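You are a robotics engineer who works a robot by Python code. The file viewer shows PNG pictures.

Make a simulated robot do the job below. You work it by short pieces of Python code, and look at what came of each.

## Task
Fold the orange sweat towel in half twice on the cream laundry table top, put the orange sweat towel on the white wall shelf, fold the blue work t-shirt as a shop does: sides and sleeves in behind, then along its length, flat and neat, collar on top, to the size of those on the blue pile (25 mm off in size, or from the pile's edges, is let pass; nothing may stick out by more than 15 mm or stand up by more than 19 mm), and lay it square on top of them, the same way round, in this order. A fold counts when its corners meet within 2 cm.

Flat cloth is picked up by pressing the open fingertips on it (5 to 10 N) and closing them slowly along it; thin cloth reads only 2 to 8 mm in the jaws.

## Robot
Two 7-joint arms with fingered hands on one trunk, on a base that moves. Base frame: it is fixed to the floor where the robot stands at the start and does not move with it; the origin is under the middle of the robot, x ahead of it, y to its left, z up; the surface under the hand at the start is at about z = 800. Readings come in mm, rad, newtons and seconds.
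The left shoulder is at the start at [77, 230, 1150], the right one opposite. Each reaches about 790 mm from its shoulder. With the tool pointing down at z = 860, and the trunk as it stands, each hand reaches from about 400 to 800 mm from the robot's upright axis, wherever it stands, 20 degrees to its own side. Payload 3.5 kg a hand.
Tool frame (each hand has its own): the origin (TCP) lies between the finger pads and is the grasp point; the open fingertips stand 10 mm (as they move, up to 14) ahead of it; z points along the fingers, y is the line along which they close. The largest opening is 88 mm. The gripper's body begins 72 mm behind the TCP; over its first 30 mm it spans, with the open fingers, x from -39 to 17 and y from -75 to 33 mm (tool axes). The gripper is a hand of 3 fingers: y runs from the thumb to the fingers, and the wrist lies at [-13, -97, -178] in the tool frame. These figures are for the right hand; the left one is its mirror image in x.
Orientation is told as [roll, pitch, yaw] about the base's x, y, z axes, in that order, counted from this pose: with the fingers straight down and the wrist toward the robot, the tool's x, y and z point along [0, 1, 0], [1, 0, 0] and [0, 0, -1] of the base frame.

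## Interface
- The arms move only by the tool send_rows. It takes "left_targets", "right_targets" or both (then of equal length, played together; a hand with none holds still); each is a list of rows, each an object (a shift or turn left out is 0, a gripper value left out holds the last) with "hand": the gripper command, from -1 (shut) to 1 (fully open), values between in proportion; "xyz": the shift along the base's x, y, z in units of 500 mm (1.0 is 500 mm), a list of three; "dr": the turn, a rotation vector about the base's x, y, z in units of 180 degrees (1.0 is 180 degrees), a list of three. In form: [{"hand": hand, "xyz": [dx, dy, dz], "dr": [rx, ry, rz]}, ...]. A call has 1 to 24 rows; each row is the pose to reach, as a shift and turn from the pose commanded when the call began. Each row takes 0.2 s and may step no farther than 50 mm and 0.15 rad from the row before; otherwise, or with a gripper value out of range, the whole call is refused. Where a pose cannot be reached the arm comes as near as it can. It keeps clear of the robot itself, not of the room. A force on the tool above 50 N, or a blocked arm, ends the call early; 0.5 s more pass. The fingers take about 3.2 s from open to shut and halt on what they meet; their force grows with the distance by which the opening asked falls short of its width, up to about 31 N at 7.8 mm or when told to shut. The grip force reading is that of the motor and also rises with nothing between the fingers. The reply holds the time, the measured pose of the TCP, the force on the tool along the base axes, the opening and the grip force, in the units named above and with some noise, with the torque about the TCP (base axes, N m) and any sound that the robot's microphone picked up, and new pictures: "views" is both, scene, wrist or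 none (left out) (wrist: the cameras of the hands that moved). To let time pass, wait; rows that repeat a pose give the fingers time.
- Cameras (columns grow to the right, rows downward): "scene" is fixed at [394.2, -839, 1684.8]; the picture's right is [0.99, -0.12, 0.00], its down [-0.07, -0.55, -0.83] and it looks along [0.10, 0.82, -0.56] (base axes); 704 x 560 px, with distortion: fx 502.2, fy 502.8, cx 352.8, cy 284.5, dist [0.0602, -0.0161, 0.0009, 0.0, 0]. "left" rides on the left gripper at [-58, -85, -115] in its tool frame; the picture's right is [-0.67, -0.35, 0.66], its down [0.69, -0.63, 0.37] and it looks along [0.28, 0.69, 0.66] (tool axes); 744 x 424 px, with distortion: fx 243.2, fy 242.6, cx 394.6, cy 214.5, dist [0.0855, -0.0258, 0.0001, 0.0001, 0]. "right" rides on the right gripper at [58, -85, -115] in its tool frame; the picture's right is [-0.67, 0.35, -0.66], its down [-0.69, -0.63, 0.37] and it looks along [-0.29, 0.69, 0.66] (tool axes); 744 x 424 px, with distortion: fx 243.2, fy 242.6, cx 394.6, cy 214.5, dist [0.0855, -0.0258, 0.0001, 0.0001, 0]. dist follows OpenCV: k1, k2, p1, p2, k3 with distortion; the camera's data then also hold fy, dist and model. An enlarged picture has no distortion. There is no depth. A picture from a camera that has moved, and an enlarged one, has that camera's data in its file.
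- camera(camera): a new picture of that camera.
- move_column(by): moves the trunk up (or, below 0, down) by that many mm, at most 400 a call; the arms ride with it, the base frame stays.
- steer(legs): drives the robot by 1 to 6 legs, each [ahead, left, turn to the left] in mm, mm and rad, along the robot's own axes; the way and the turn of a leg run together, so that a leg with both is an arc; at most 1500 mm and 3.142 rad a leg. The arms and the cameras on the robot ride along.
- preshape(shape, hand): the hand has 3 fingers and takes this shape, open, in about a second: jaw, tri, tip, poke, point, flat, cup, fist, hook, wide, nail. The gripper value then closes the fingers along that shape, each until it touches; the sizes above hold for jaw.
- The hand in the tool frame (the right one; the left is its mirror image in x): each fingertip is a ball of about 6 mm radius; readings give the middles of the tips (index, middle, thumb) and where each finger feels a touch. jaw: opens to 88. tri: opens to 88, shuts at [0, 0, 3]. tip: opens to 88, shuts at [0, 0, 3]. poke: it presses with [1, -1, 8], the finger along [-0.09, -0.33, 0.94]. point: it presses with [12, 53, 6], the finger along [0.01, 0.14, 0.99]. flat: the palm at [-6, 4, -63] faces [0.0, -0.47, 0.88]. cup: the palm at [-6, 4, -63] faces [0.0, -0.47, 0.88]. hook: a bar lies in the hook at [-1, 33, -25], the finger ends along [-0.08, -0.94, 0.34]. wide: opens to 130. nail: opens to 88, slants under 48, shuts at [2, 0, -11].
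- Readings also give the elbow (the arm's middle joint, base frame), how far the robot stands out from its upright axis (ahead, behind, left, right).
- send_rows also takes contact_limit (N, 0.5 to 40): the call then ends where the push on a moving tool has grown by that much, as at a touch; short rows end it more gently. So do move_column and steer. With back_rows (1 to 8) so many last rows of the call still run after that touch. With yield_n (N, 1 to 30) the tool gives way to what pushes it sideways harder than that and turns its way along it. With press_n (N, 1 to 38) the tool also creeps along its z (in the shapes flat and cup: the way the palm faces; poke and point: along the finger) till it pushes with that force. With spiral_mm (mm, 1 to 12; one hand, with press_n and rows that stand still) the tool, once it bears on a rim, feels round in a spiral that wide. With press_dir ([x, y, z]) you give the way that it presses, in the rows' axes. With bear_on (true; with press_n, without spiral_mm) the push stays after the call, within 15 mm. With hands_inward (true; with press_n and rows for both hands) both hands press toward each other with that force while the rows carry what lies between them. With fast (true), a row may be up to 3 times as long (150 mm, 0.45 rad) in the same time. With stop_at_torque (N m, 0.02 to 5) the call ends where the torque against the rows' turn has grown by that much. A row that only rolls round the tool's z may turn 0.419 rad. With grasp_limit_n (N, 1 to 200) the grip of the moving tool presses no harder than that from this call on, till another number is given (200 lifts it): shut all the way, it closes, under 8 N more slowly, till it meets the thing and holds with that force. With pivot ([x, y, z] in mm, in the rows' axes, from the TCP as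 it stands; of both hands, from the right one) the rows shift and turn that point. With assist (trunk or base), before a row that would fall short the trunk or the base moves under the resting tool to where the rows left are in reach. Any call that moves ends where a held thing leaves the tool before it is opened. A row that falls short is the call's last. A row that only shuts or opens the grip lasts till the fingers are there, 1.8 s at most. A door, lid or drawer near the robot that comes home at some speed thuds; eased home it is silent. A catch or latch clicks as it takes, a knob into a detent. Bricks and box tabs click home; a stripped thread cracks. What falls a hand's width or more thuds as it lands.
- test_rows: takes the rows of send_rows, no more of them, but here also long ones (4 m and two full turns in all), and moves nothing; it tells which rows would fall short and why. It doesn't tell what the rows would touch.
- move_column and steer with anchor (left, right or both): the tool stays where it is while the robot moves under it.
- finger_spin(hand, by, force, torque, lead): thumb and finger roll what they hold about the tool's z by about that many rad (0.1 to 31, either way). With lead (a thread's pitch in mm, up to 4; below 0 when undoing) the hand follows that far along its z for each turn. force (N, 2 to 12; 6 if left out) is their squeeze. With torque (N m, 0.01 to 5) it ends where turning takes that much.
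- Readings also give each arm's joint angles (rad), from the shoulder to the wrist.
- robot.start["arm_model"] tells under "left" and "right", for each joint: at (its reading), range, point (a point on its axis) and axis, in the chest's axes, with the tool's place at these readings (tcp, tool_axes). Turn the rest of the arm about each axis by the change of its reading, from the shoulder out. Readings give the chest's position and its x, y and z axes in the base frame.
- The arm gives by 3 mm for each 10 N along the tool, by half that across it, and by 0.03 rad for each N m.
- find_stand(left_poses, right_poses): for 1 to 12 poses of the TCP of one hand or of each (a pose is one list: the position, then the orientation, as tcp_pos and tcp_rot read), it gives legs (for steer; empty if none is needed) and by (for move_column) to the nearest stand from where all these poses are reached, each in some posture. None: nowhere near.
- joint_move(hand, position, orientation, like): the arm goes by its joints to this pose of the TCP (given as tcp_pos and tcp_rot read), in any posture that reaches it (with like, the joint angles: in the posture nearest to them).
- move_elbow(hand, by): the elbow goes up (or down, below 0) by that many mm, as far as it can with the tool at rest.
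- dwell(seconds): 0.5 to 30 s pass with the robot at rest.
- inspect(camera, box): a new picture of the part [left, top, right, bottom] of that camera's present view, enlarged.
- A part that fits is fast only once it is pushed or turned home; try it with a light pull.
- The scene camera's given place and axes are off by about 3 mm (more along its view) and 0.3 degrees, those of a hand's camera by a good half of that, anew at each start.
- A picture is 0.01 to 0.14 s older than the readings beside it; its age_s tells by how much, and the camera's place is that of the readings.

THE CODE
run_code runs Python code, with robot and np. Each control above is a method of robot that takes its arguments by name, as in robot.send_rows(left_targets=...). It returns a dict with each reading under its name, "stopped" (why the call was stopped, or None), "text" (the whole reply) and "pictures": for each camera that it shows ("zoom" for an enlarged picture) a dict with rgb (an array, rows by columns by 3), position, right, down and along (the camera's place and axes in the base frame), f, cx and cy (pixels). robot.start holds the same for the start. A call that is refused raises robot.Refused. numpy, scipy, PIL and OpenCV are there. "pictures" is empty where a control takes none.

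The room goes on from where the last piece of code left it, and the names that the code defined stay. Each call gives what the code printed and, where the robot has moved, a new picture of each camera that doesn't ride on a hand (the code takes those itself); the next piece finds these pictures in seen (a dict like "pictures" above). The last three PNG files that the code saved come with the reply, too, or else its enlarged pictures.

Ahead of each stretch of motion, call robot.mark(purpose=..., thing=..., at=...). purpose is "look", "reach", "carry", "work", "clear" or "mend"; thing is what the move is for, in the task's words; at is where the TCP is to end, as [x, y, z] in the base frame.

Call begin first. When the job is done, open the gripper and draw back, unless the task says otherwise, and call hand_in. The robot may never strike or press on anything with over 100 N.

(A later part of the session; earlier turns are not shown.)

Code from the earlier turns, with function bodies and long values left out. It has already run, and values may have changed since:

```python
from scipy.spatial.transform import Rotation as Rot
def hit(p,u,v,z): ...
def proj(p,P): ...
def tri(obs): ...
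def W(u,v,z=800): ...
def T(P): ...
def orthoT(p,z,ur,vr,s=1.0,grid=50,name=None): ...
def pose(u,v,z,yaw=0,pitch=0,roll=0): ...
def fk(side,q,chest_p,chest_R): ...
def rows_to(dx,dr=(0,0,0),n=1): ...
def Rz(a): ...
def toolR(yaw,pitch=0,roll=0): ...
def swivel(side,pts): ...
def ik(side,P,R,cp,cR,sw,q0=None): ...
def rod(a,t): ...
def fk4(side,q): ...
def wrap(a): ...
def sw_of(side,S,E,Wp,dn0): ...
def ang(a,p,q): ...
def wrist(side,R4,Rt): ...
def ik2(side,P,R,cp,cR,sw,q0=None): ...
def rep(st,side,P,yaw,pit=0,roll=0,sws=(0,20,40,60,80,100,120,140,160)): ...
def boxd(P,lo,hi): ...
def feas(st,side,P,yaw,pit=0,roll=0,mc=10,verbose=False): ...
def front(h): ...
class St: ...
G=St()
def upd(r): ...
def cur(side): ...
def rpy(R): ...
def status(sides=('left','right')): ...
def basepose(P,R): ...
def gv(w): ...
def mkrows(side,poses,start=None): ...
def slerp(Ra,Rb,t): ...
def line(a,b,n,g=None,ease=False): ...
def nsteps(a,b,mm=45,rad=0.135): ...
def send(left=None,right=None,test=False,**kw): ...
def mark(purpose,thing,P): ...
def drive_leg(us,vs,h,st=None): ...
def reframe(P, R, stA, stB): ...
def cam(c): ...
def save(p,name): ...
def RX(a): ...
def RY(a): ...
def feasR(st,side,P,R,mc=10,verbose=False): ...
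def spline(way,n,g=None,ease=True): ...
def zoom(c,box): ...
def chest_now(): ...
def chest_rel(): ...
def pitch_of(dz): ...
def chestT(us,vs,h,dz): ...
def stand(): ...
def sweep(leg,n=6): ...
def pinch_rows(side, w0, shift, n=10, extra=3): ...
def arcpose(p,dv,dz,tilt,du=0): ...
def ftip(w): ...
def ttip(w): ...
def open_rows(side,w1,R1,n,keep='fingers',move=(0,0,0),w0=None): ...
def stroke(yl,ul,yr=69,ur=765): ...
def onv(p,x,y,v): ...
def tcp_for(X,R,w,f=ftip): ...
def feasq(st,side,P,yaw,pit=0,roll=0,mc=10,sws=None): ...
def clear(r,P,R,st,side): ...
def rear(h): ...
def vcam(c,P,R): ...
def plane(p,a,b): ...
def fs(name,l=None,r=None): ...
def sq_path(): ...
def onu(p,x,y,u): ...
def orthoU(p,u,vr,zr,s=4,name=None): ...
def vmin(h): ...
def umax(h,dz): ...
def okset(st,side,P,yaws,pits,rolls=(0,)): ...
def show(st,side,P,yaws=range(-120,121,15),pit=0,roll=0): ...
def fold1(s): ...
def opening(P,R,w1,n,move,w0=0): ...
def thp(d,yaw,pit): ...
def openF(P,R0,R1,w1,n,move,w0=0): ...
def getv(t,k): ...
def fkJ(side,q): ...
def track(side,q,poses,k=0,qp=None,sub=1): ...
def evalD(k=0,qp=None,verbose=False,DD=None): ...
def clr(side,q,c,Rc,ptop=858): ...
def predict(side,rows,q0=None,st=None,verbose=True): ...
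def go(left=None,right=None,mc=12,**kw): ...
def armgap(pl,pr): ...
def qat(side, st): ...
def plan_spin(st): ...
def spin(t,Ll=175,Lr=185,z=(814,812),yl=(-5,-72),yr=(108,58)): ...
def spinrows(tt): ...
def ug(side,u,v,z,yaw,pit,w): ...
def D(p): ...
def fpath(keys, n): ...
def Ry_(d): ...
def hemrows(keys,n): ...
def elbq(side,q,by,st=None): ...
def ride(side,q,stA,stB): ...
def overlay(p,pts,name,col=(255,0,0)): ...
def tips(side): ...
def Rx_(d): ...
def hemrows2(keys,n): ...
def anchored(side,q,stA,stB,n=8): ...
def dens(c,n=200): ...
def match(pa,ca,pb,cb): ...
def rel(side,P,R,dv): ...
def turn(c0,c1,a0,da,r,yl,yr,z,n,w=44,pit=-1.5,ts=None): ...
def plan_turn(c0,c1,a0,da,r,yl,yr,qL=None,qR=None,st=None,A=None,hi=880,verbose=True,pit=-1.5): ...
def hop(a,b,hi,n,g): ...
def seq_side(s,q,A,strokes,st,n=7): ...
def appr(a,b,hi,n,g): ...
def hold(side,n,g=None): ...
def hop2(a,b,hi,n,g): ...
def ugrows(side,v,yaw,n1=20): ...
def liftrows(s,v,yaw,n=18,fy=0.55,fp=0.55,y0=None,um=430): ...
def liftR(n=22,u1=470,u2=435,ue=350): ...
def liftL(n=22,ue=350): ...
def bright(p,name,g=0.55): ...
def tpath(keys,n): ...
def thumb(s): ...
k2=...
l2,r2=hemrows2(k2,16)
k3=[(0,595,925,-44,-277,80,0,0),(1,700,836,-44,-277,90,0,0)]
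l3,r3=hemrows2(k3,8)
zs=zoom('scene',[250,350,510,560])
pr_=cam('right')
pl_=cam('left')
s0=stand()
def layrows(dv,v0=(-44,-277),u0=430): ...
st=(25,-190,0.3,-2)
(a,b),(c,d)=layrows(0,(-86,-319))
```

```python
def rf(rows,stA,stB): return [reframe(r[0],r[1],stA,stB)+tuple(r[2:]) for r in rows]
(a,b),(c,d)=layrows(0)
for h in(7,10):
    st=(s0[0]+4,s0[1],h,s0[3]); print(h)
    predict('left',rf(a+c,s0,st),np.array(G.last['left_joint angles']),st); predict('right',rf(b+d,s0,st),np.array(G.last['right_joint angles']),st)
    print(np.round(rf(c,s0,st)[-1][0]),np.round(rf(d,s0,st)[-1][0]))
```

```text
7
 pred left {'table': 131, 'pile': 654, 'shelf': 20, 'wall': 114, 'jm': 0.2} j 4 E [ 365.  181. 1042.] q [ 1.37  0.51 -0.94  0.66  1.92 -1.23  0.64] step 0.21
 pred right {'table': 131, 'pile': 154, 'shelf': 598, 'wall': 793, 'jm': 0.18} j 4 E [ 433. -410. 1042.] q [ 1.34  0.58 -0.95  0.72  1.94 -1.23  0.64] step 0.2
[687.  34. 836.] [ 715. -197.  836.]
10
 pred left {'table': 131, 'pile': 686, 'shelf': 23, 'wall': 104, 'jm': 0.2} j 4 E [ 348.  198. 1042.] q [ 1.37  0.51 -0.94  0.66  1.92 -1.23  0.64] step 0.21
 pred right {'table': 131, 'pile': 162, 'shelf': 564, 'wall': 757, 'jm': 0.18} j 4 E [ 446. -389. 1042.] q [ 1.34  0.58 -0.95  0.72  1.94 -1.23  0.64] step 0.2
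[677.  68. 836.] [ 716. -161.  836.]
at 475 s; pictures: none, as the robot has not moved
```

```python
for st in[(32,-176,8,-2),(25,-203,0,-2),(28,-190,4,-2)]:
    print(st,round(vmin(st[2])))
    predict('left',rf(a+c,s0,st),np.array(G.last['left_joint angles']),st); predict('right',rf(b+d,s0,st),np.array(G.last['right_joint angles']),st)
    print(np.round(rf(c,s0,st)[-1][0]),np.round(rf(d,s0,st)[-1][0]))
```

```text
(32, -176, 8, -2) -189
 pred left {'table': 131, 'pile': 636, 'shelf': 35, 'wall': 139, 'jm': 0.2} j 4 E [ 362.  158. 1042.] q [ 1.37  0.51 -0.94  0.66  1.92 -1.23  0.64] step 0.21
 pred right {'table': 131, 'pile': 145, 'shelf': 615, 'wall': 809, 'jm': 0.18} j 4 E [ 440. -432. 1042.] q [ 1.34  0.58 -0.95  0.72  1.94 -1.23  0.64] step 0.2
[687.  17. 836.] [ 718. -214.  836.]
(25, -203, 0, -2) -213
 pred left {'table': 131, 'pile': 523, 'shelf': 28, 'wall': 198, 'jm': 0.2} j 4 E [ 399.   82. 1042.] q [ 1.37  0.51 -0.94  0.66  1.92 -1.23  0.64] step 0.21
 pred right {'table': 131, 'pile': 124, 'shelf': 717, 'wall': 913, 'jm': 0.18} j 4 E [ 393. -513. 1042.] q [ 1.34  0.58 -0.95  0.72  1.94 -1.23  0.64] step 0.2
[ 700. -103.  836.] [ 699. -336.  836.]
(28, -190, 4, -2) -201
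 pred left {'table': 131, 'pile': 579, 'shelf': 32, 'wall': 168, 'jm': 0.2} j 4 E [ 381.  121. 1042.] q [ 1.37  0.51 -0.94  0.66  1.92 -1.23  0.64] step 0.21
 pred right {'table': 131, 'pile': 133, 'shelf': 670, 'wall': 870, 'jm': 0.18} j 4 E [ 417. -474. 1042.] q [ 1.34  0.58 -0.95  0.72  1.94 -1.23  0.64] step 0.2
[695. -43. 836.] [ 710. -275.  836.]
at 475 s; pictures: none, as the robot has not moved
```

```python
sA=stand(); leg=drive_leg(33,-172,8); print(leg)
mark('carry','blue work t-shirt',(421,-15,1150))
r=upd(robot.steer(legs=[leg])); print(r['stopped']); r=upd(robot.dwell(seconds=1.0)); status(('left','right')); sB=stand()
l2,r2,l3,r3=[rf(x,sA,sB) for x in(a,b,c,d)]
print(np.round(l2[0][0]),np.round(r2[0][0]))
mark('work','blue work t-shirt',l3[-1][0])
go(left=l2,right=r2,mc=20)
zs=zoom('scene',[250,350,510,560]); save(zs,'zs.png')
pr_=cam('right'); save(pr_,'r.png'); pl_=cam('left'); save(pl_,'l.png')
```

```text
[5.8888353985746775, -25.026044530236693, 0.13473353740028352]
None
t 477.2 stopped None stand [  30.9 -172.2    7.3   -2. ]
  left [ 420.   -12.6 1149.7] rpy [-27.1   4.5  -3. ] F [0.3 0.2 0.5] w 3.6 gf 12.1 el [ 221.  329. 1219.] q [ 1.69  1.41 -0.8   2.24  2.17 -1.48  1.78]
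  right [ 449.  -243.5 1149.4] rpy [26.9  4.6 17.7] F [-0.1 -2.8 -1.2] w 9.6 gf 12.4 el [ 325. -620. 1218.] q [ 1.66  1.49 -0.78  2.25  2.21 -1.45  1.71]
[ 420.  -20. 1131.] [ 449. -251. 1131.]
 pred left {'table': 184, 'pile': 660, 'shelf': 31, 'wall': 137, 'jm': 0.19} j 4 E [ 298.  283. 1076.] q [ 1.27  0.97 -0.98  1.68  1.68 -1.17  1.27] step 0.08
 pred right {'table': 190, 'pile': 160, 'shelf': 623, 'wall': 831, 'jm': 0.17} j 4 E [ 390. -568. 1083.] q [ 1.23  1.08 -0.97  1.71  1.72 -1.13  1.21] step 0.08
every row is in reach
t 480.9 stopped None stand [  31.  -172.1    7.3   -2. ]
  left [583.3  -0.7 924.9] rpy [-28.    9.2  -3.8] F [ 0.8 -0.5  1. ] w 3.6 gf 12.3 el [ 296.  285. 1077.] q [ 1.27  0.98 -0.98  1.69  1.67 -1.15  1.27]
  right [ 610.9 -231.2  925.2] rpy [28.1  9.4 17.2] F [ 0.9 -1.5 -0.3] w 9.6 gf 12.0 el [ 389. -569. 1084.] q [ 1.23  1.08 -0.96  1.72  1.72 -1.12  1.22]
at 481 s; pictures: scene, zs.png, r.png, l.png
```

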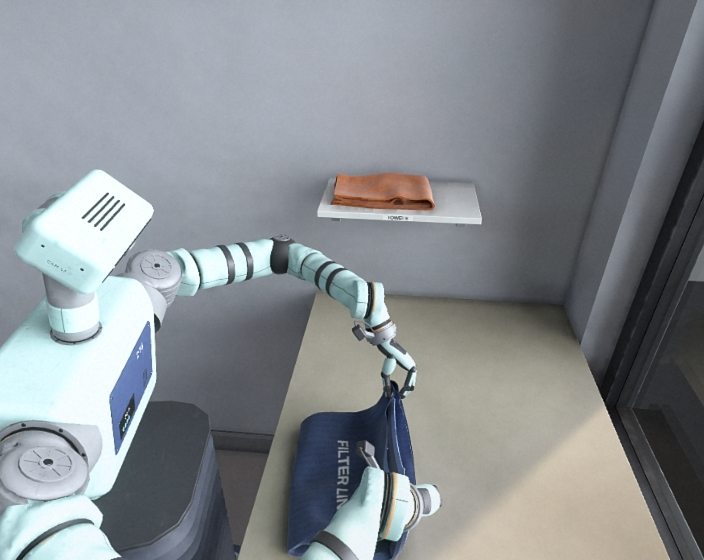

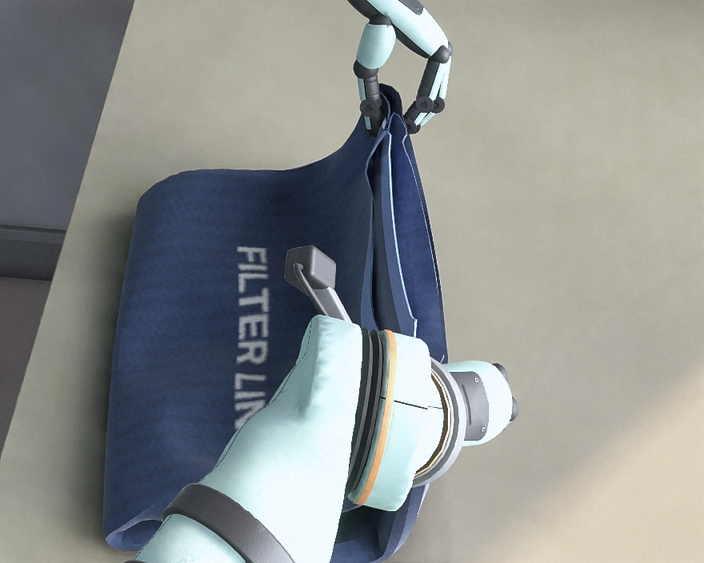

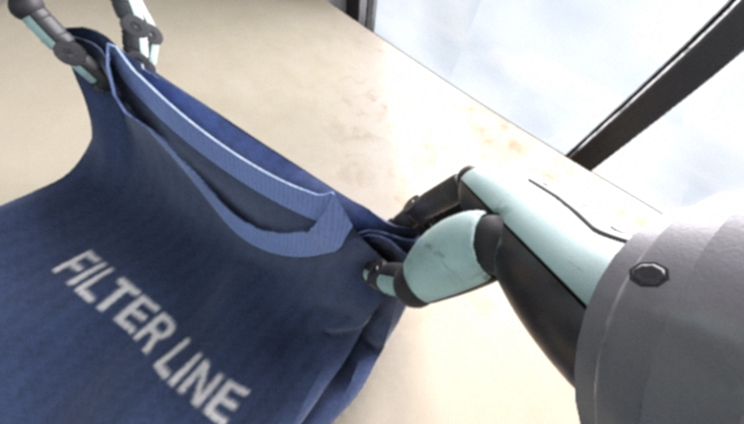

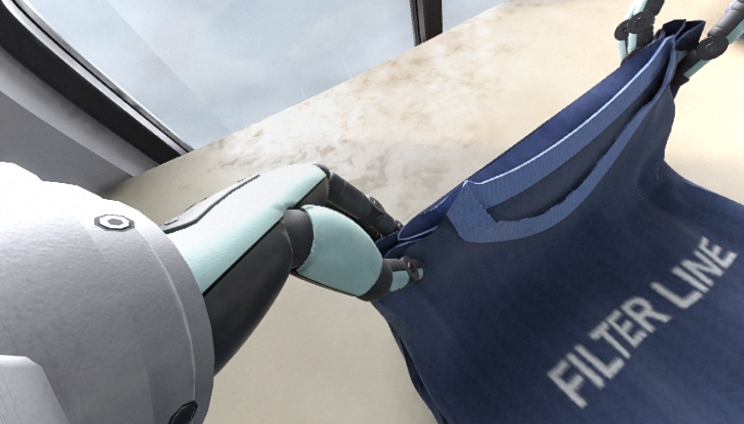

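```python
k3=[(0,595,925,-44,-277,80,0,0),(0.6,668,870,-43,-278,84,0,0),(1,698,834,-42,-279,92,0,0)]; c,d=hemrows2(k3,10)
l3,r3=rf(c,sA,sB),rf(d,sA,sB)
go(left=l3,right=r3,mc=20)
zs=zoom('scene',[270,370,510,560]); save(zs,'zs.png')
pr_=cam('right'); save(pr_,'r.png'); pl_=cam('left'); save(pl_,'l.png')
```

```text
pred left {'table': 133, 'pile': 634, 'shelf': 50, 'wall': 194, 'jm': 0.49} j 4 E [ 371.  141. 1051.] q [ 1.41  0.45 -0.94  0.52  1.99 -1.31  0.61] step 0.23
 pred right {'table': 135, 'pile': 149, 'shelf': 620, 'wall': 816, 'jm': 0.59} j 4 E [ 439. -420. 1049.] q [ 1.36  0.56 -0.95  0.63  2.01 -1.32  0.63] step 0.19
every row is in reach
t 484.3 stopped None stand [  31.  -172.1    7.3   -2. ]
  left [687.1  15.6 833.5] rpy [-30.4  21.4  -4.7] F [-0.5 -0.6  2.5] w 3.6 gf 12.2 el [ 370.  139. 1051.] q [ 1.41  0.44 -0.92  0.5   1.98 -1.32  0.6 ]
  right [ 716.3 -221.   833.3] rpy [30.1 21.3 17.8] F [ 0.9 -1.3  0.3] w 9.6 gf 12.5 el [ 438. -419. 1048.] q [ 1.36  0.55 -0.93  0.62  2.   -1.32  0.63]
at 484 s; pictures: scene, zs.png, r.png, l.png
```

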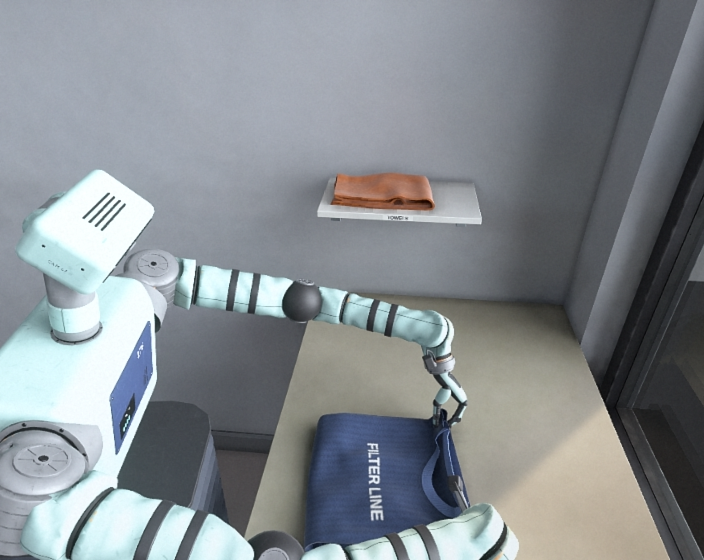

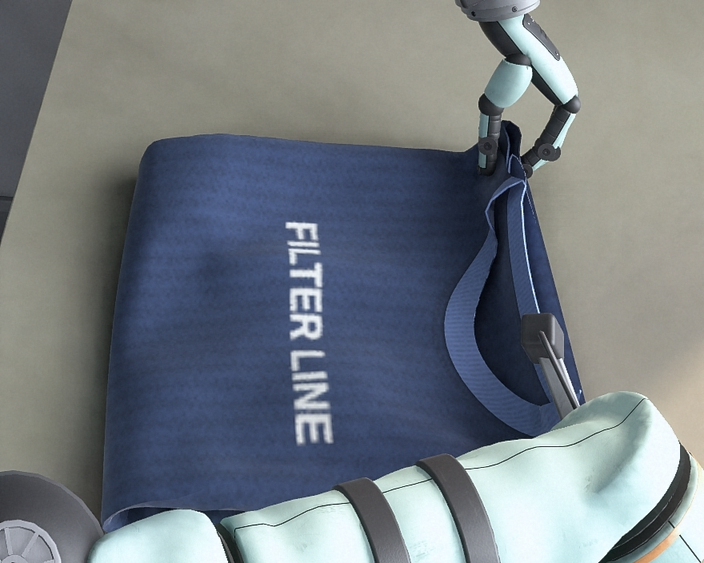

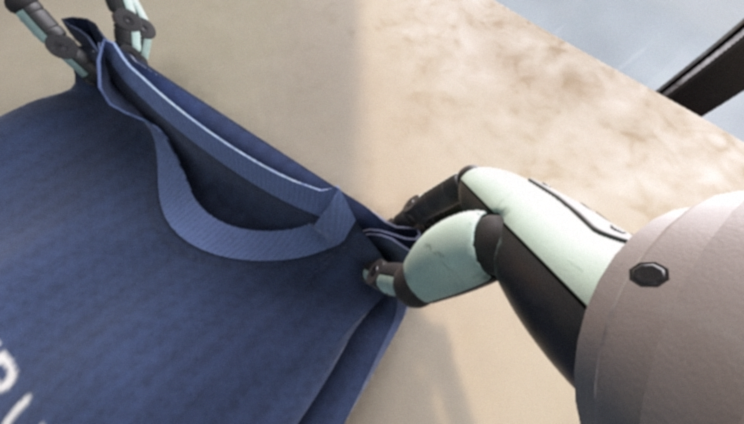

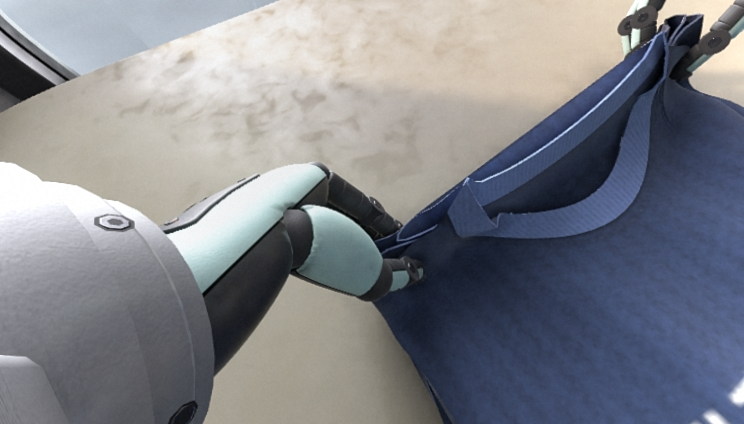

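```python
e=np.array([np.cos(np.radians(7.3)),np.sin(np.radians(7.3)),0]); nv=np.array([-e[1],e[0],0])
def Rn(d): return Rot.from_rotvec(nv*np.radians(d)).as_matrix()
def rel2(side,sg):
    P,R=cur(side); w0=G.last[side+'_grip_width']; X=P+R@ttip(w0); R2=Rn(-14)@R; rows=[]
    for i in range(1,9):
        t=i/8; w=w0+(42-w0)*t; Rt=slerp(R,R2,t); rows.append((X+e*14*t**1.5+np.array([0,0,4*t**2])-Rt@ttip(w),Rt,gv(w)))
    P,R,g=rows[-1]
    return rows+line((P,R),(P-e*8+nv*6*sg+np.array([0,0,52]),Rn(-10)@R),4,gv(44),True)
lr=rel2('left',1); rr=rel2('right',-1)
mark('clear','blue work t-shirt',lr[-1][0])
go(left=lr,right=rr,mc=14)
zs=zoom('scene',[280,370,520,560]); save(zs,'zs.png')
pr_=cam('right'); save(pr_,'r.png'); pl_=cam('left'); save(pl_,'l.png')
```

```text
pred left {'table': 127, 'pile': 630, 'shelf': 83, 'wall': 254, 'jm': 0.51} j 4 E [ 344.  216. 1052.] q [ 1.32  0.7  -0.98  1.07  1.63 -0.9   0.72] step 0.14
 pred right {'table': 128, 'pile': 151, 'shelf': 620, 'wall': 814, 'jm': 0.62} j 4 E [ 424. -495. 1052.] q [ 1.27  0.8  -0.95  1.14  1.66 -0.9   0.71] step 0.12
every row is in reach
t 487.8 stopped None stand [  30.9 -172.2    7.3   -2. ]
  left [710.   20.4 889.1] rpy [-25.3  -2.   -3.6] F [1.1 0.6 0.6] w 43.2 gf 0.0 el [ 342.  218. 1055.] q [ 1.33  0.71 -0.99  1.09  1.62 -0.9   0.74]
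  right [ 737.1 -222.2  890.1] rpy [25.6 -2.3 16.7] F [ 0.3 -1.4 -1.3] w 42.0 gf 0.0 el [ 422. -498. 1055.] q [ 1.28  0.81 -0.97  1.16  1.65 -0.89  0.73]
at 488 s; pictures: scene, zs.png, r.png, l.png
```

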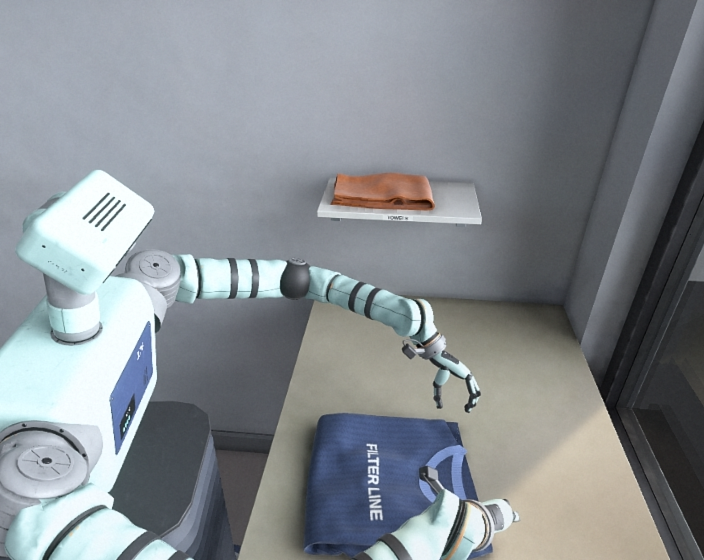

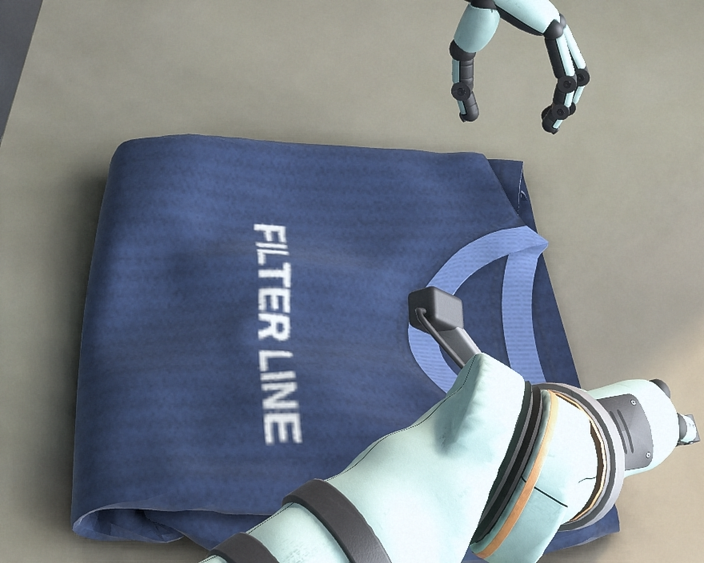

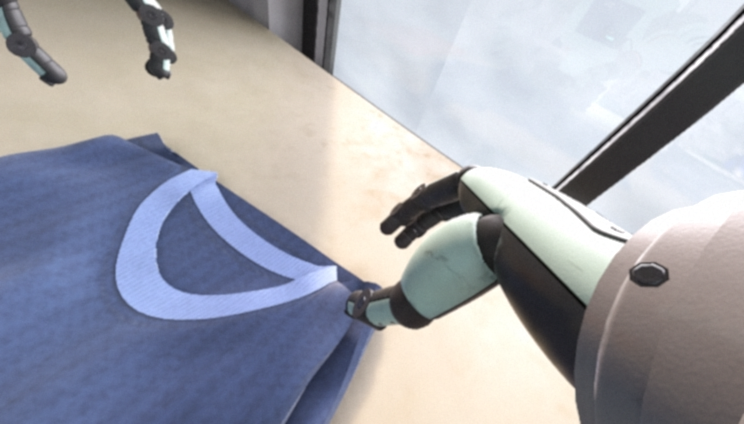

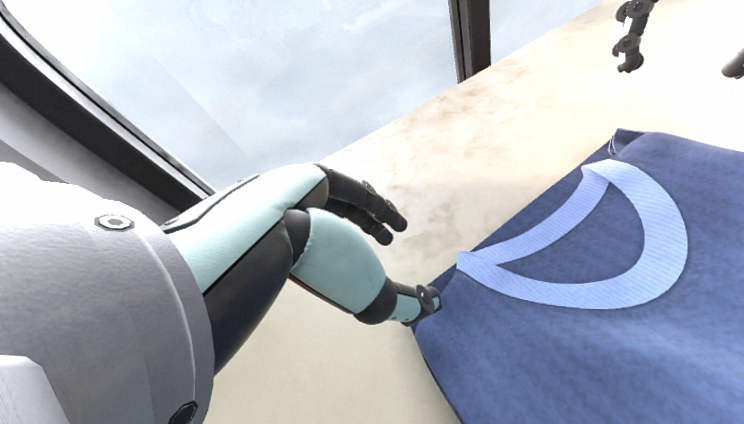

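```python
zr=zoom('right',[60,100,400,400]); save(zr,'zr.png')
zl=zoom('left',[400,100,744,424]); save(zl,'zl.png')
z1=zoom('scene',[420,405,500,475]); save(z1,'z1.png')
for nm,o in[('L sh',[(zs,485,154),(pr_,106,135)]),('L hem',[(zs,523,161),(pr_,158,134)]),('L collar',[(zs,549,241),(pr_,217,173),(pl_,458,252)]),('R collar',[(pr_,337,267),(pl_,583,165)]),('R hem',[(zs,617,540),(pl_,617,129)]),('neck',[(zs,408,330),(pr_,115,275),(pl_,689,250)])]:
    X,e_=tri(o); print(nm,np.round(T(X)),e_)
```

```text
L sh [693.  41. 825.] [2.5, 2.5]
L hem [726.  46. 814.] [0.4, 0.4]
L collar [739. -26. 814.] [0.9, 1.3, 1.0]
R collar [ 754. -181.  810.] [1.3, 1.3]
R hem [ 765. -236.  815.] [4.3, 4.3]
neck [ 643. -122.  845.] [9.0, 5.9, 5.2]
at 488 s; pictures: zr.png, zl.png, z1.png
```

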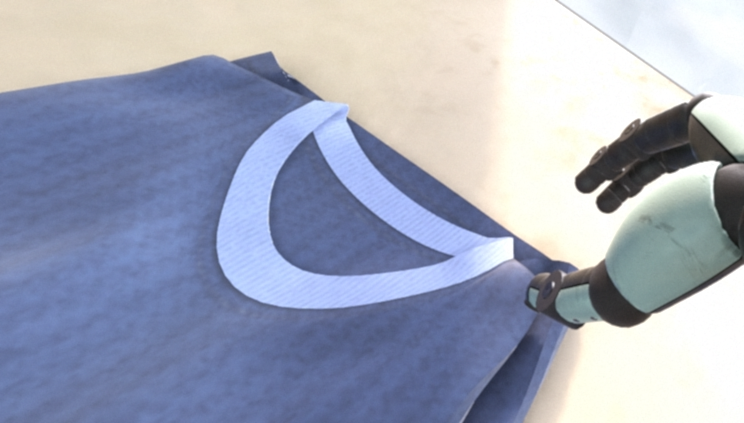

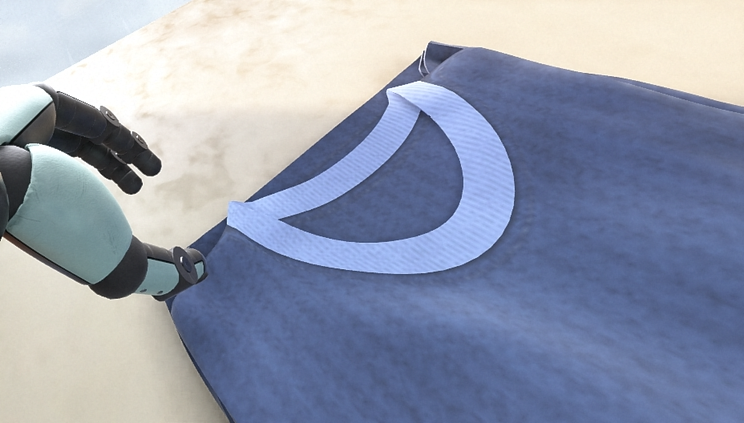

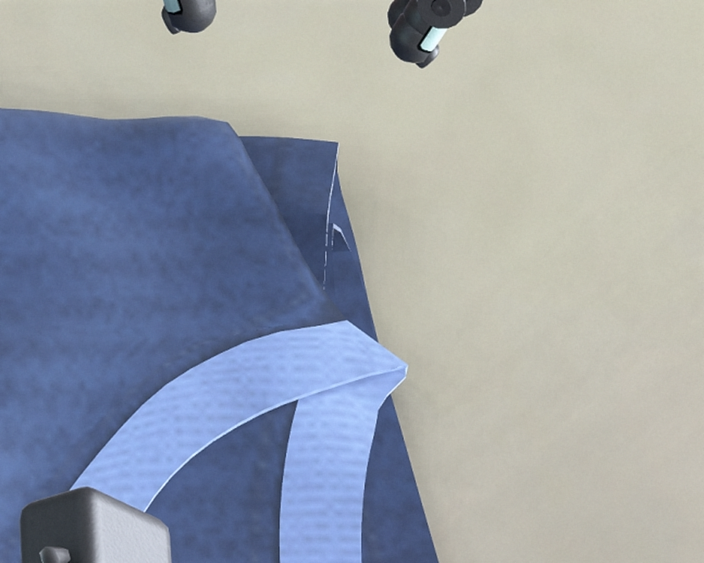

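```python
s0=stand(); V0=(0,0,0,s0[3])
print('centre in robot frame',np.round(reframe(np.array([579,-121,820.]),np.eye(3),s0,V0)[0]))
def turnS(ST,yl,yr,z,n,**kw):
    L,R=turn(*ST,yl,yr,z,n,**kw); return rf(L,V0,s0),rf(R,V0,s0)
def seq2(s,q,A,strokes,n=12):
    k=0 if s=='left' else 1; rows=[]; a=A
    for ST,y in strokes:
        S=turnS(ST,y,y,(828,828),1,ts=[0])[k][0]; Tn=turnS(ST,y,y,(818,818),n)[k]
        rows+=hop2(a,S,880,n+2,0)+Tn; a=Tn[-1]
    return predict(s,rows,q,s0,False)
STa=((550,-19),(545,-8),41,90,118); STb=((545,-8),(540,0),46,91,118)
for s,ebs,yms in(('left',(0,25,50),(-58,-50,-42)),('right',(0,-30,-60),(30,38,46))):
  for eb in ebs:
    for ym in yms:
        p=seq2(s,elbq(s,G.last[s+'_joint angles'],eb,s0),cur(s),[(STa,ym-45),(STb,ym-45)])
        print(s,eb,ym,{k:int(p[k]) for k in('table','shelf','pile')},'jm',round(p['jm'],2),min(p['cs'],key=lambda x:x['jm'])['j'],'step',round(p['step'],2),np.round(p['cs'][-1]['E']))
```

```text
centre in robot frame [550. -19. 820.]
left 0 -58 {'table': -50, 'shelf': 87, 'pile': 423} jm -81.4 5 step 60.6 [ 301.  -12. 1272.]
left 0 -50 {'table': 66, 'shelf': 87, 'pile': 538} jm 0.24 4 step 0.39 [271. 238. 947.]
left 0 -42 {'table': 56, 'shelf': 87, 'pile': 524} jm 0.38 4 step 0.35 [274. 223. 938.]
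left 25 -58 {'table': 7, 'shelf': 70, 'pile': 421} jm -117.93 3 step 52.49 [ 186. -213. 1086.]
left 25 -50 {'table': 102, 'shelf': 64, 'pile': 538} jm 0.24 4 step 0.39 [295. 250. 992.]
left 25 -42 {'table': 91, 'shelf': 66, 'pile': 524} jm 0.37 4 step 0.39 [299. 236. 982.]
left 50 -58 {'table': 39, 'shelf': 20, 'pile': 430} jm -132.6 5 step 68.06 [ 128. -142.  908.]
left 50 -50 {'table': 117, 'shelf': 35, 'pile': 538} jm 0.25 4 step 0.45 [ 316.  251. 1037.]
left 50 -42 {'table': 118, 'shelf': 38, 'pile': 524} jm 0.37 4 step 0.44 [ 321.  239. 1028.]
right 0 30 {'table': 118, 'shelf': 497, 'pile': 142} jm -0.24 3 step 0.51 [ 441. -330. 1167.]
right 0 38 {'table': 118, 'shelf': 511, 'pile': 136} jm -0.23 3 step 0.51 [ 443. -331. 1150.]
right 0 46 {'table': 118, 'shelf': 524, 'pile': 130} jm -0.24 3 step 0.53 [ 443. -329. 1126.]
right -30 30 {'table': 104, 'shelf': 497, 'pile': 98} jm 0.34 7 step 0.58 [ 443. -439. 1078.]
right -30 38 {'table': 103, 'shelf': 511, 'pile': 92} jm 0.32 5 step 0.72 [ 443. -422. 1069.]
right -30 46 {'table': 101, 'shelf': 524, 'pile': 87} jm 0.24 5 step 0.7 [ 443. -398. 1063.]
right -60 30 {'table': 39, 'shelf': 497, 'pile': 62} jm 0.36 4 step 0.43 [ 438. -442. 1057.]
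right -60 38 {'table': 42, 'shelf': 511, 'pile': 56} jm 0.34 4 step 0.45 [ 440. -424. 1053.]
right -60 46 {'table': 44, 'shelf': 524, 'pile': 51} jm 0.32 4 step 0.45 [ 440. -398. 1051.]
at 488 s; pictures: none, as the robot has not moved
```

```python
STa=((540,-19),(545,-12),41,90,119); YL,YR=-91,-9
S=turnS(STa,YL,YR,(827,827),1,ts=[0])
mark('reach','blue work t-shirt',S[0][0][0])
r=upd(robot.move_elbow(hand='right',by=-45)); print(r['stopped'])
lr=appr(cur('left'),S[0][0],882,15,gv(44)); rr=appr(cur('right'),S[1][0],882,15,gv(44))
if go(left=lr,right=rr,mc=14):
    go(left=hold('left',7),right=hold('right',7),press_n=8,press_dir=[0,0,-1])
zs=zoom('scene',[280,370,520,560]); save(zs,'zs.png')
pr_=cam('right'); save(pr_,'r.png'); pl_=cam('left'); save(pl_,'l.png')
```

```text
None
 pred left {'table': 129, 'pile': 587, 'shelf': 83, 'wall': 254, 'jm': 0.63} j 4 E [ 369.  131. 1033.] q [ 1.35  0.39 -0.82  0.66  2.12 -1.52 -0.82] step 0.13
 pred right {'table': 71, 'pile': 77, 'shelf': 514, 'wall': 709, 'jm': 0.29} j 4 E [ 379. -506.  964.] q [ 0.96  0.72 -1.04  2.2   1.16 -2.23  2.32] step 0.14
every row is in reach
t 492.8 stopped None stand [  31.  -172.1    7.3   -2. ]
  left [649.  -34.4 827. ] rpy [ -0.2  -1.3 -83.9] F [0.7 1.2 1.4] w 43.2 gf 0.1 el [ 367.  126. 1033.] q [ 1.35  0.37 -0.77  0.64  2.09 -1.54 -0.82]
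  right [ 490.6 -211.   827. ] rpy [ 0.1 -1.6 -1.8] F [ 1.7 -2.2  0.9] w 43.5 gf 0.1 el [ 375. -505.  961.] q [ 0.95  0.71 -1.03  2.19  1.15 -2.23  2.31]
 pred left {'table': 130, 'pile': 585, 'shelf': 166, 'wall': 345, 'jm': 0.6} j 4 E [ 369.  124. 1033.] q [ 1.35  0.37 -0.77  0.63  2.09 -1.55 -0.82] step 0.01
 pred right {'table': 68, 'pile': 76, 'shelf': 517, 'wall': 709, 'jm': 0.32} j 4 E [ 377. -505.  961.] q [ 0.95  0.71 -1.03  2.19  1.15 -2.23  2.3 ] step 0.01
every row is in reach
t 494.7 stopped None stand [  31.  -172.1    7.3   -2. ]
  left [648.2 -34.2 818.6] rpy [ -0.1  -1.2 -83.9] F [-0.   0.6  4. ] w 43.8 gf 0.2 el [ 367.  122. 1030.] q [ 1.35  0.35 -0.77  0.6   2.08 -1.53 -0.85]
  right [ 491.1 -210.8  819.9] rpy [-0.  -1.6 -1.8] F [ 1.6 -0.9  6.4] w 44.1 gf 0.1 el [ 373. -505.  959.] q [ 0.94  0.71 -1.04  2.17  1.11 -2.2   2.28]
at 495 s; pictures: scene, zs.png, r.png, l.png
```

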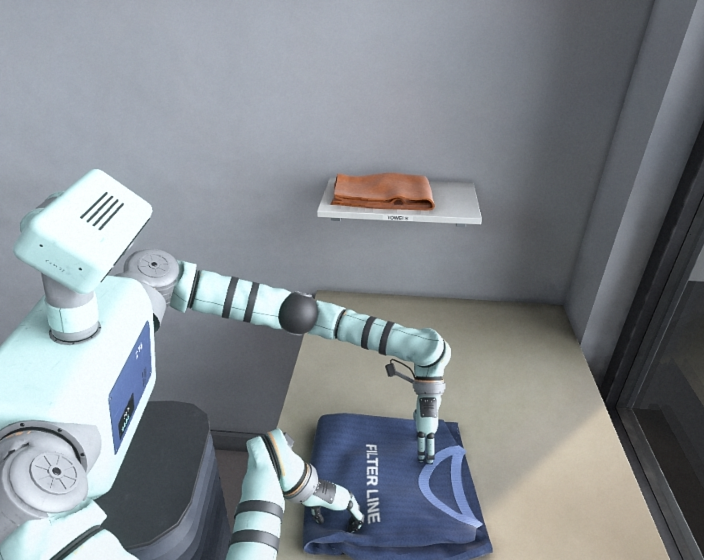

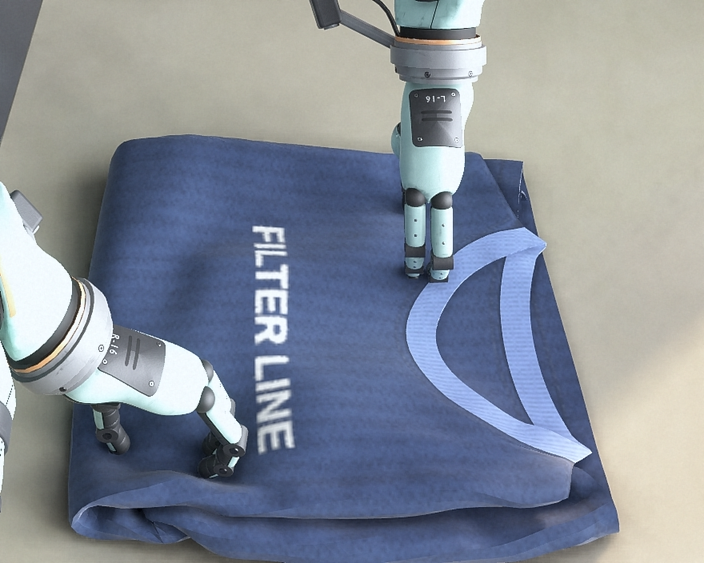

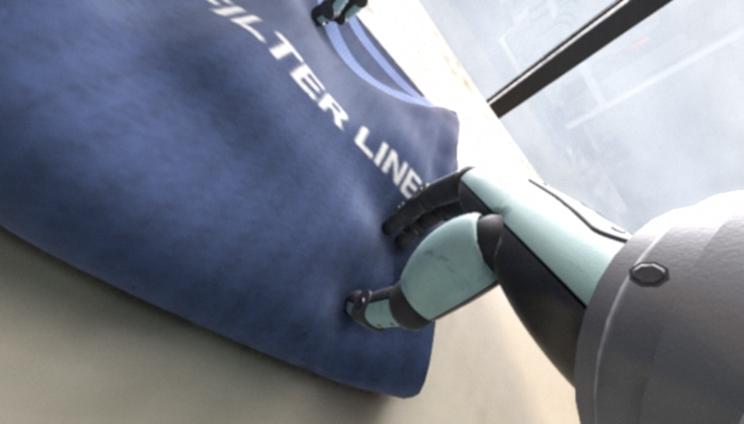

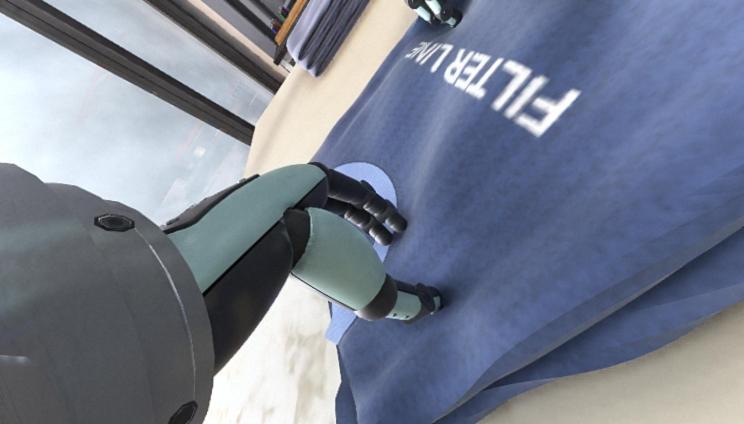

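```python
zl_,zr_=cur('left')[0][2],cur('right')[0][2]
L,R=turnS(STa,YL,YR,(zl_,zr_),18)
mark('work','blue work t-shirt',L[-1][0])
go(left=hold('left',4)+L,right=hold('right',4)+R,mc=14,press_n=9,press_dir=[0,0,-1])
zs=zoom('scene',[270,370,510,560]); save(zs,'zs.png')
pr_=cam('right'); save(pr_,'r.png')
ps=cam('scene'); orthoT(ps,822,(360,800),(-300,120),1.4,name='o.png')
```

```text
pred left {'table': 62, 'pile': 530, 'shelf': 117, 'wall': 196, 'jm': 0.42} j 4 E [273. 226. 943.] q [ 0.9   0.64 -0.96  2.1   1.   -2.02  1.94] step 0.22
 pred right {'table': 65, 'pile': 72, 'shelf': 519, 'wall': 709, 'jm': 0.33} j 4 E [ 428. -449. 1031.] q [ 1.27  0.63 -0.98  0.96  2.16 -1.29 -0.69] step 0.24
every row is in reach
t 499.6 stopped None stand [  30.9 -172.2    7.3   -2. ]
  left [483.8 -35.8 817.3] rpy [-0.2 -1.3  6.1] F [2.2 3.  9.4] w 45.3 gf 0.1 el [261. 217. 923.] q [ 0.83  0.59 -0.88  2.09  0.96 -2.04  1.87]
  right [ 661.1 -194.2  819.1] rpy [ 0.3 -1.1 88.4] F [-1.5 -3.8  7.8] w 32.1 gf 0.6 el [ 427. -446. 1028.] q [ 1.26  0.61 -0.95  0.95  2.14 -1.31 -0.68]
at 500 s; pictures: scene, zs.png, r.png, o.png
```

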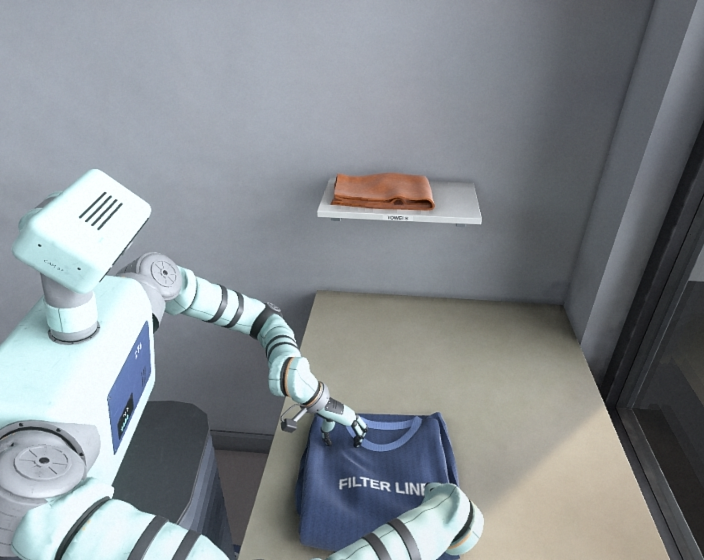

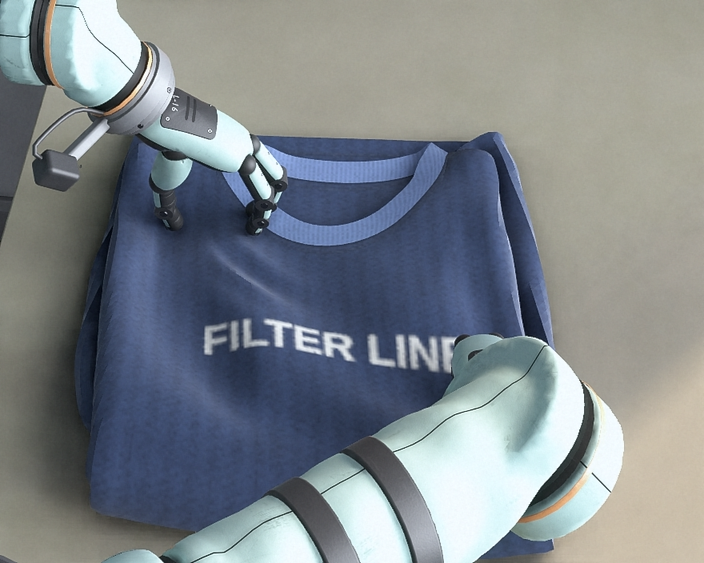

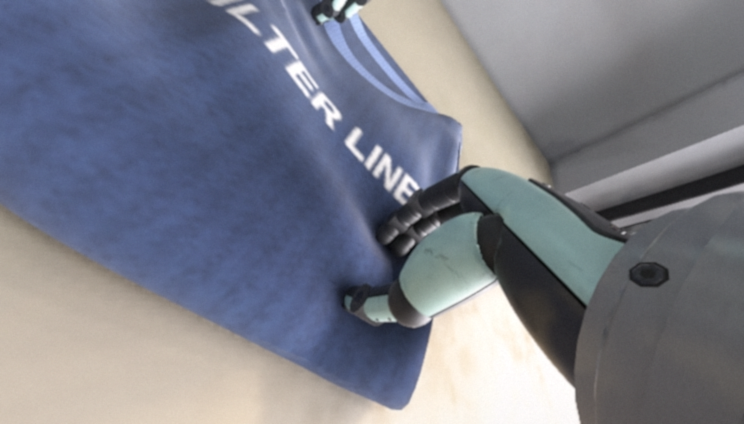

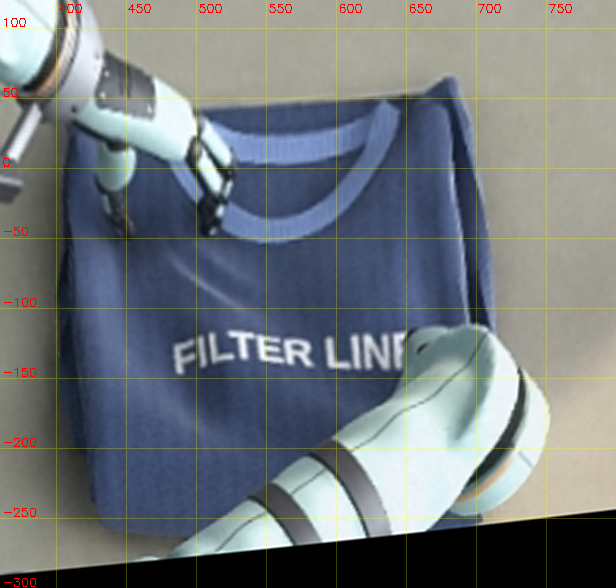

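```python
STb=((538,-15.5),(555,6),45,91.5,113.5); YL,YR=-92,-9
S=turnS(STb,YL,YR,(826,826),1,ts=[0])
mark('reach','blue work t-shirt',S[0][0][0])
lr=hop2(cur('left'),S[0][0],878,19,gv(44)); rr=hop2(cur('right'),S[1][0],878,19,gv(44))
rr=[(r[0],r[1],gv(33) if i<2 else r[2]) for i,r in enumerate(rr)]
L,R=turnS(STb,YL,YR,(818,818),18); predict('left',lr+L); predict('right',rr+R)
if go(left=lr,right=rr,mc=14):
    zs=zoom('scene',[270,370,510,560]); save(zs,'zs.png')
    pr_=cam('right'); save(pr_,'r.png'); pl_=cam('left'); save(pl_,'l.png')
```

```text
pred left {'table': 43, 'pile': 535, 'shelf': 133, 'wall': 212, 'jm': 0.39} j 4 E [241. 199. 897.] q [ 0.73  0.5  -0.75  2.07  0.91 -2.08  1.74] step 0.2
 pred right {'table': 121, 'pile': 137, 'shelf': 512, 'wall': 707, 'jm': 0.32} j 4 E [ 439. -406. 1054.] q [ 1.41  0.53 -1.21  0.75  2.37 -1.22 -0.83] step 0.31
 pred left {'table': 52, 'pile': 535, 'shelf': 133, 'wall': 230, 'jm': 0.39} j 4 E [ 357.  135. 1013.] q [ 1.27  0.37 -0.62  0.75  1.97 -1.63 -0.75] step 0.2
 pred right {'table': 129, 'pile': 142, 'shelf': 512, 'wall': 707, 'jm': 0.32} j 4 E [ 416. -502. 1045.] q [ 1.27  0.82 -1.37  2.16  1.19 -1.97  2.45] step 0.26
every row is in reach
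t 503.9 stopped None stand [  31.  -172.1    7.3   -2. ]
  left [636.1 -30.1 822.4] rpy [  0.1  -2.2 -84.3] F [0.3 0.4 1.5] w 44.4 gf 0.1 el [ 355.  140. 1007.] q [ 1.25  0.38 -0.62  0.79  1.97 -1.6  -0.74]
  right [ 497.9 -209.1  822.7] rpy [-0.4 -1.5 -1.7] F [ 1.5 -2.4  2.1] w 43.2 gf 0.1 el [ 411. -503. 1029.] q [ 1.21  0.81 -1.31  2.16  1.18 -2.02  2.43]
at 504 s; pictures: scene, zs.png, r.png, l.png
```

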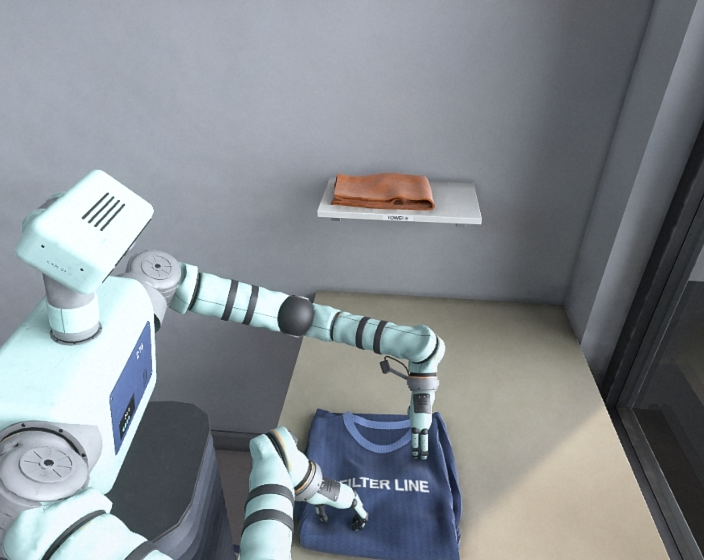

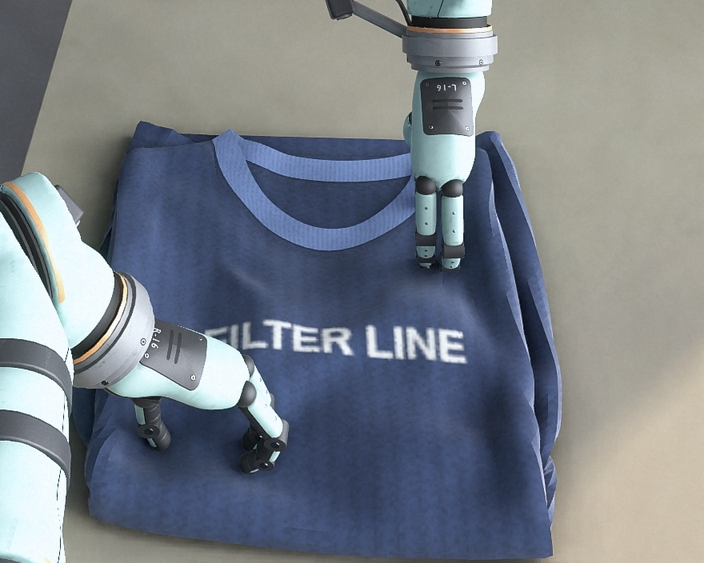

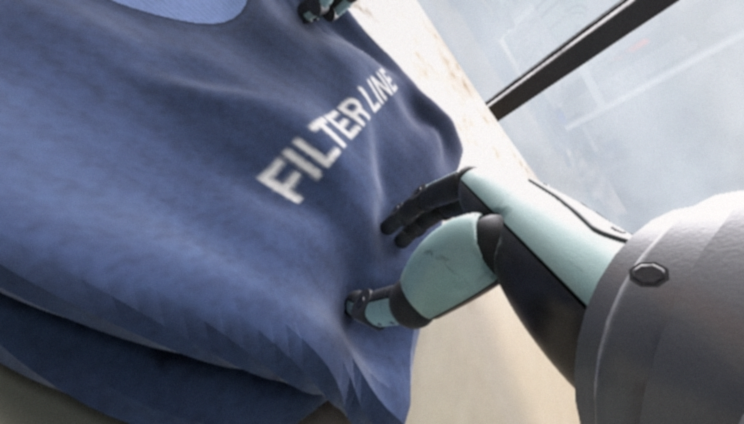

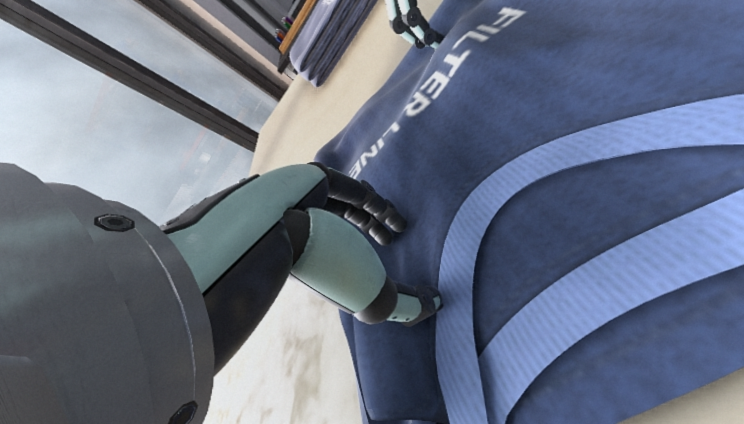

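```python
a_=np.radians(95.8); ee=np.array([np.cos(a_),np.sin(a_)]); nn=np.array([ee[1],-ee[0]]); cc=np.array([558,-108.])
def pf(p,xy,z): X=T(hit(p,*xy,z))[:2]-cc; return int(round(X@ee)),int(round(X@nn))
print('bottom far',[pf(zs,xy,810) for xy in[(498,133),(515,165),(535,240),(552,320),(561,400),(557,450),(555,500),(553,555)]])
print('top far',[pf(zs,xy,826) for xy in[(487,150),(497,210),(515,270),(528,350),(538,430),(547,500),(551,550)]])
print('bottom near',[pf(zs,xy,810) for xy in[(140,122),(122,160),(105,240),(73,415),(85,450),(90,515)]])
print('top near',[pf(zs,xy,826) for xy in[(130,150),(115,215),(97,400),(88,470)]])
print('hem',[pf(zs,xy,806) for xy in[(190,135),(300,137),(400,139)]],'collar',pf(zs,(232,129),815),'fold',[pf(zs,xy,815) for xy in[(100,520),(250,542),(420,557)]])
z1=zoom('scene',[400,400,500,560]); save(z1,'z1.png')
```

```text
bottom far [(168, 146), (136, 155), (68, 159), (3, 160), (-56, 155), (-91, 147), (-123, 140), (-156, 133)]
top far [(137, 132), (81, 132), (31, 137), (-31, 136), (-87, 134), (-132, 132), (-161, 129)]
bottom near [(178, -130), (140, -141), (68, -148), (-67, -158), (-91, -148), (-132, -141)]
top near [(136, -134), (77, -141), (-67, -142), (-114, -143)]
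hem [(169, -91), (167, -6), (165, 71)] collar (167, -58) fold [(-138, -134), (-151, -45), (-160, 54)]
at 504 s; pictures: z1.png
```

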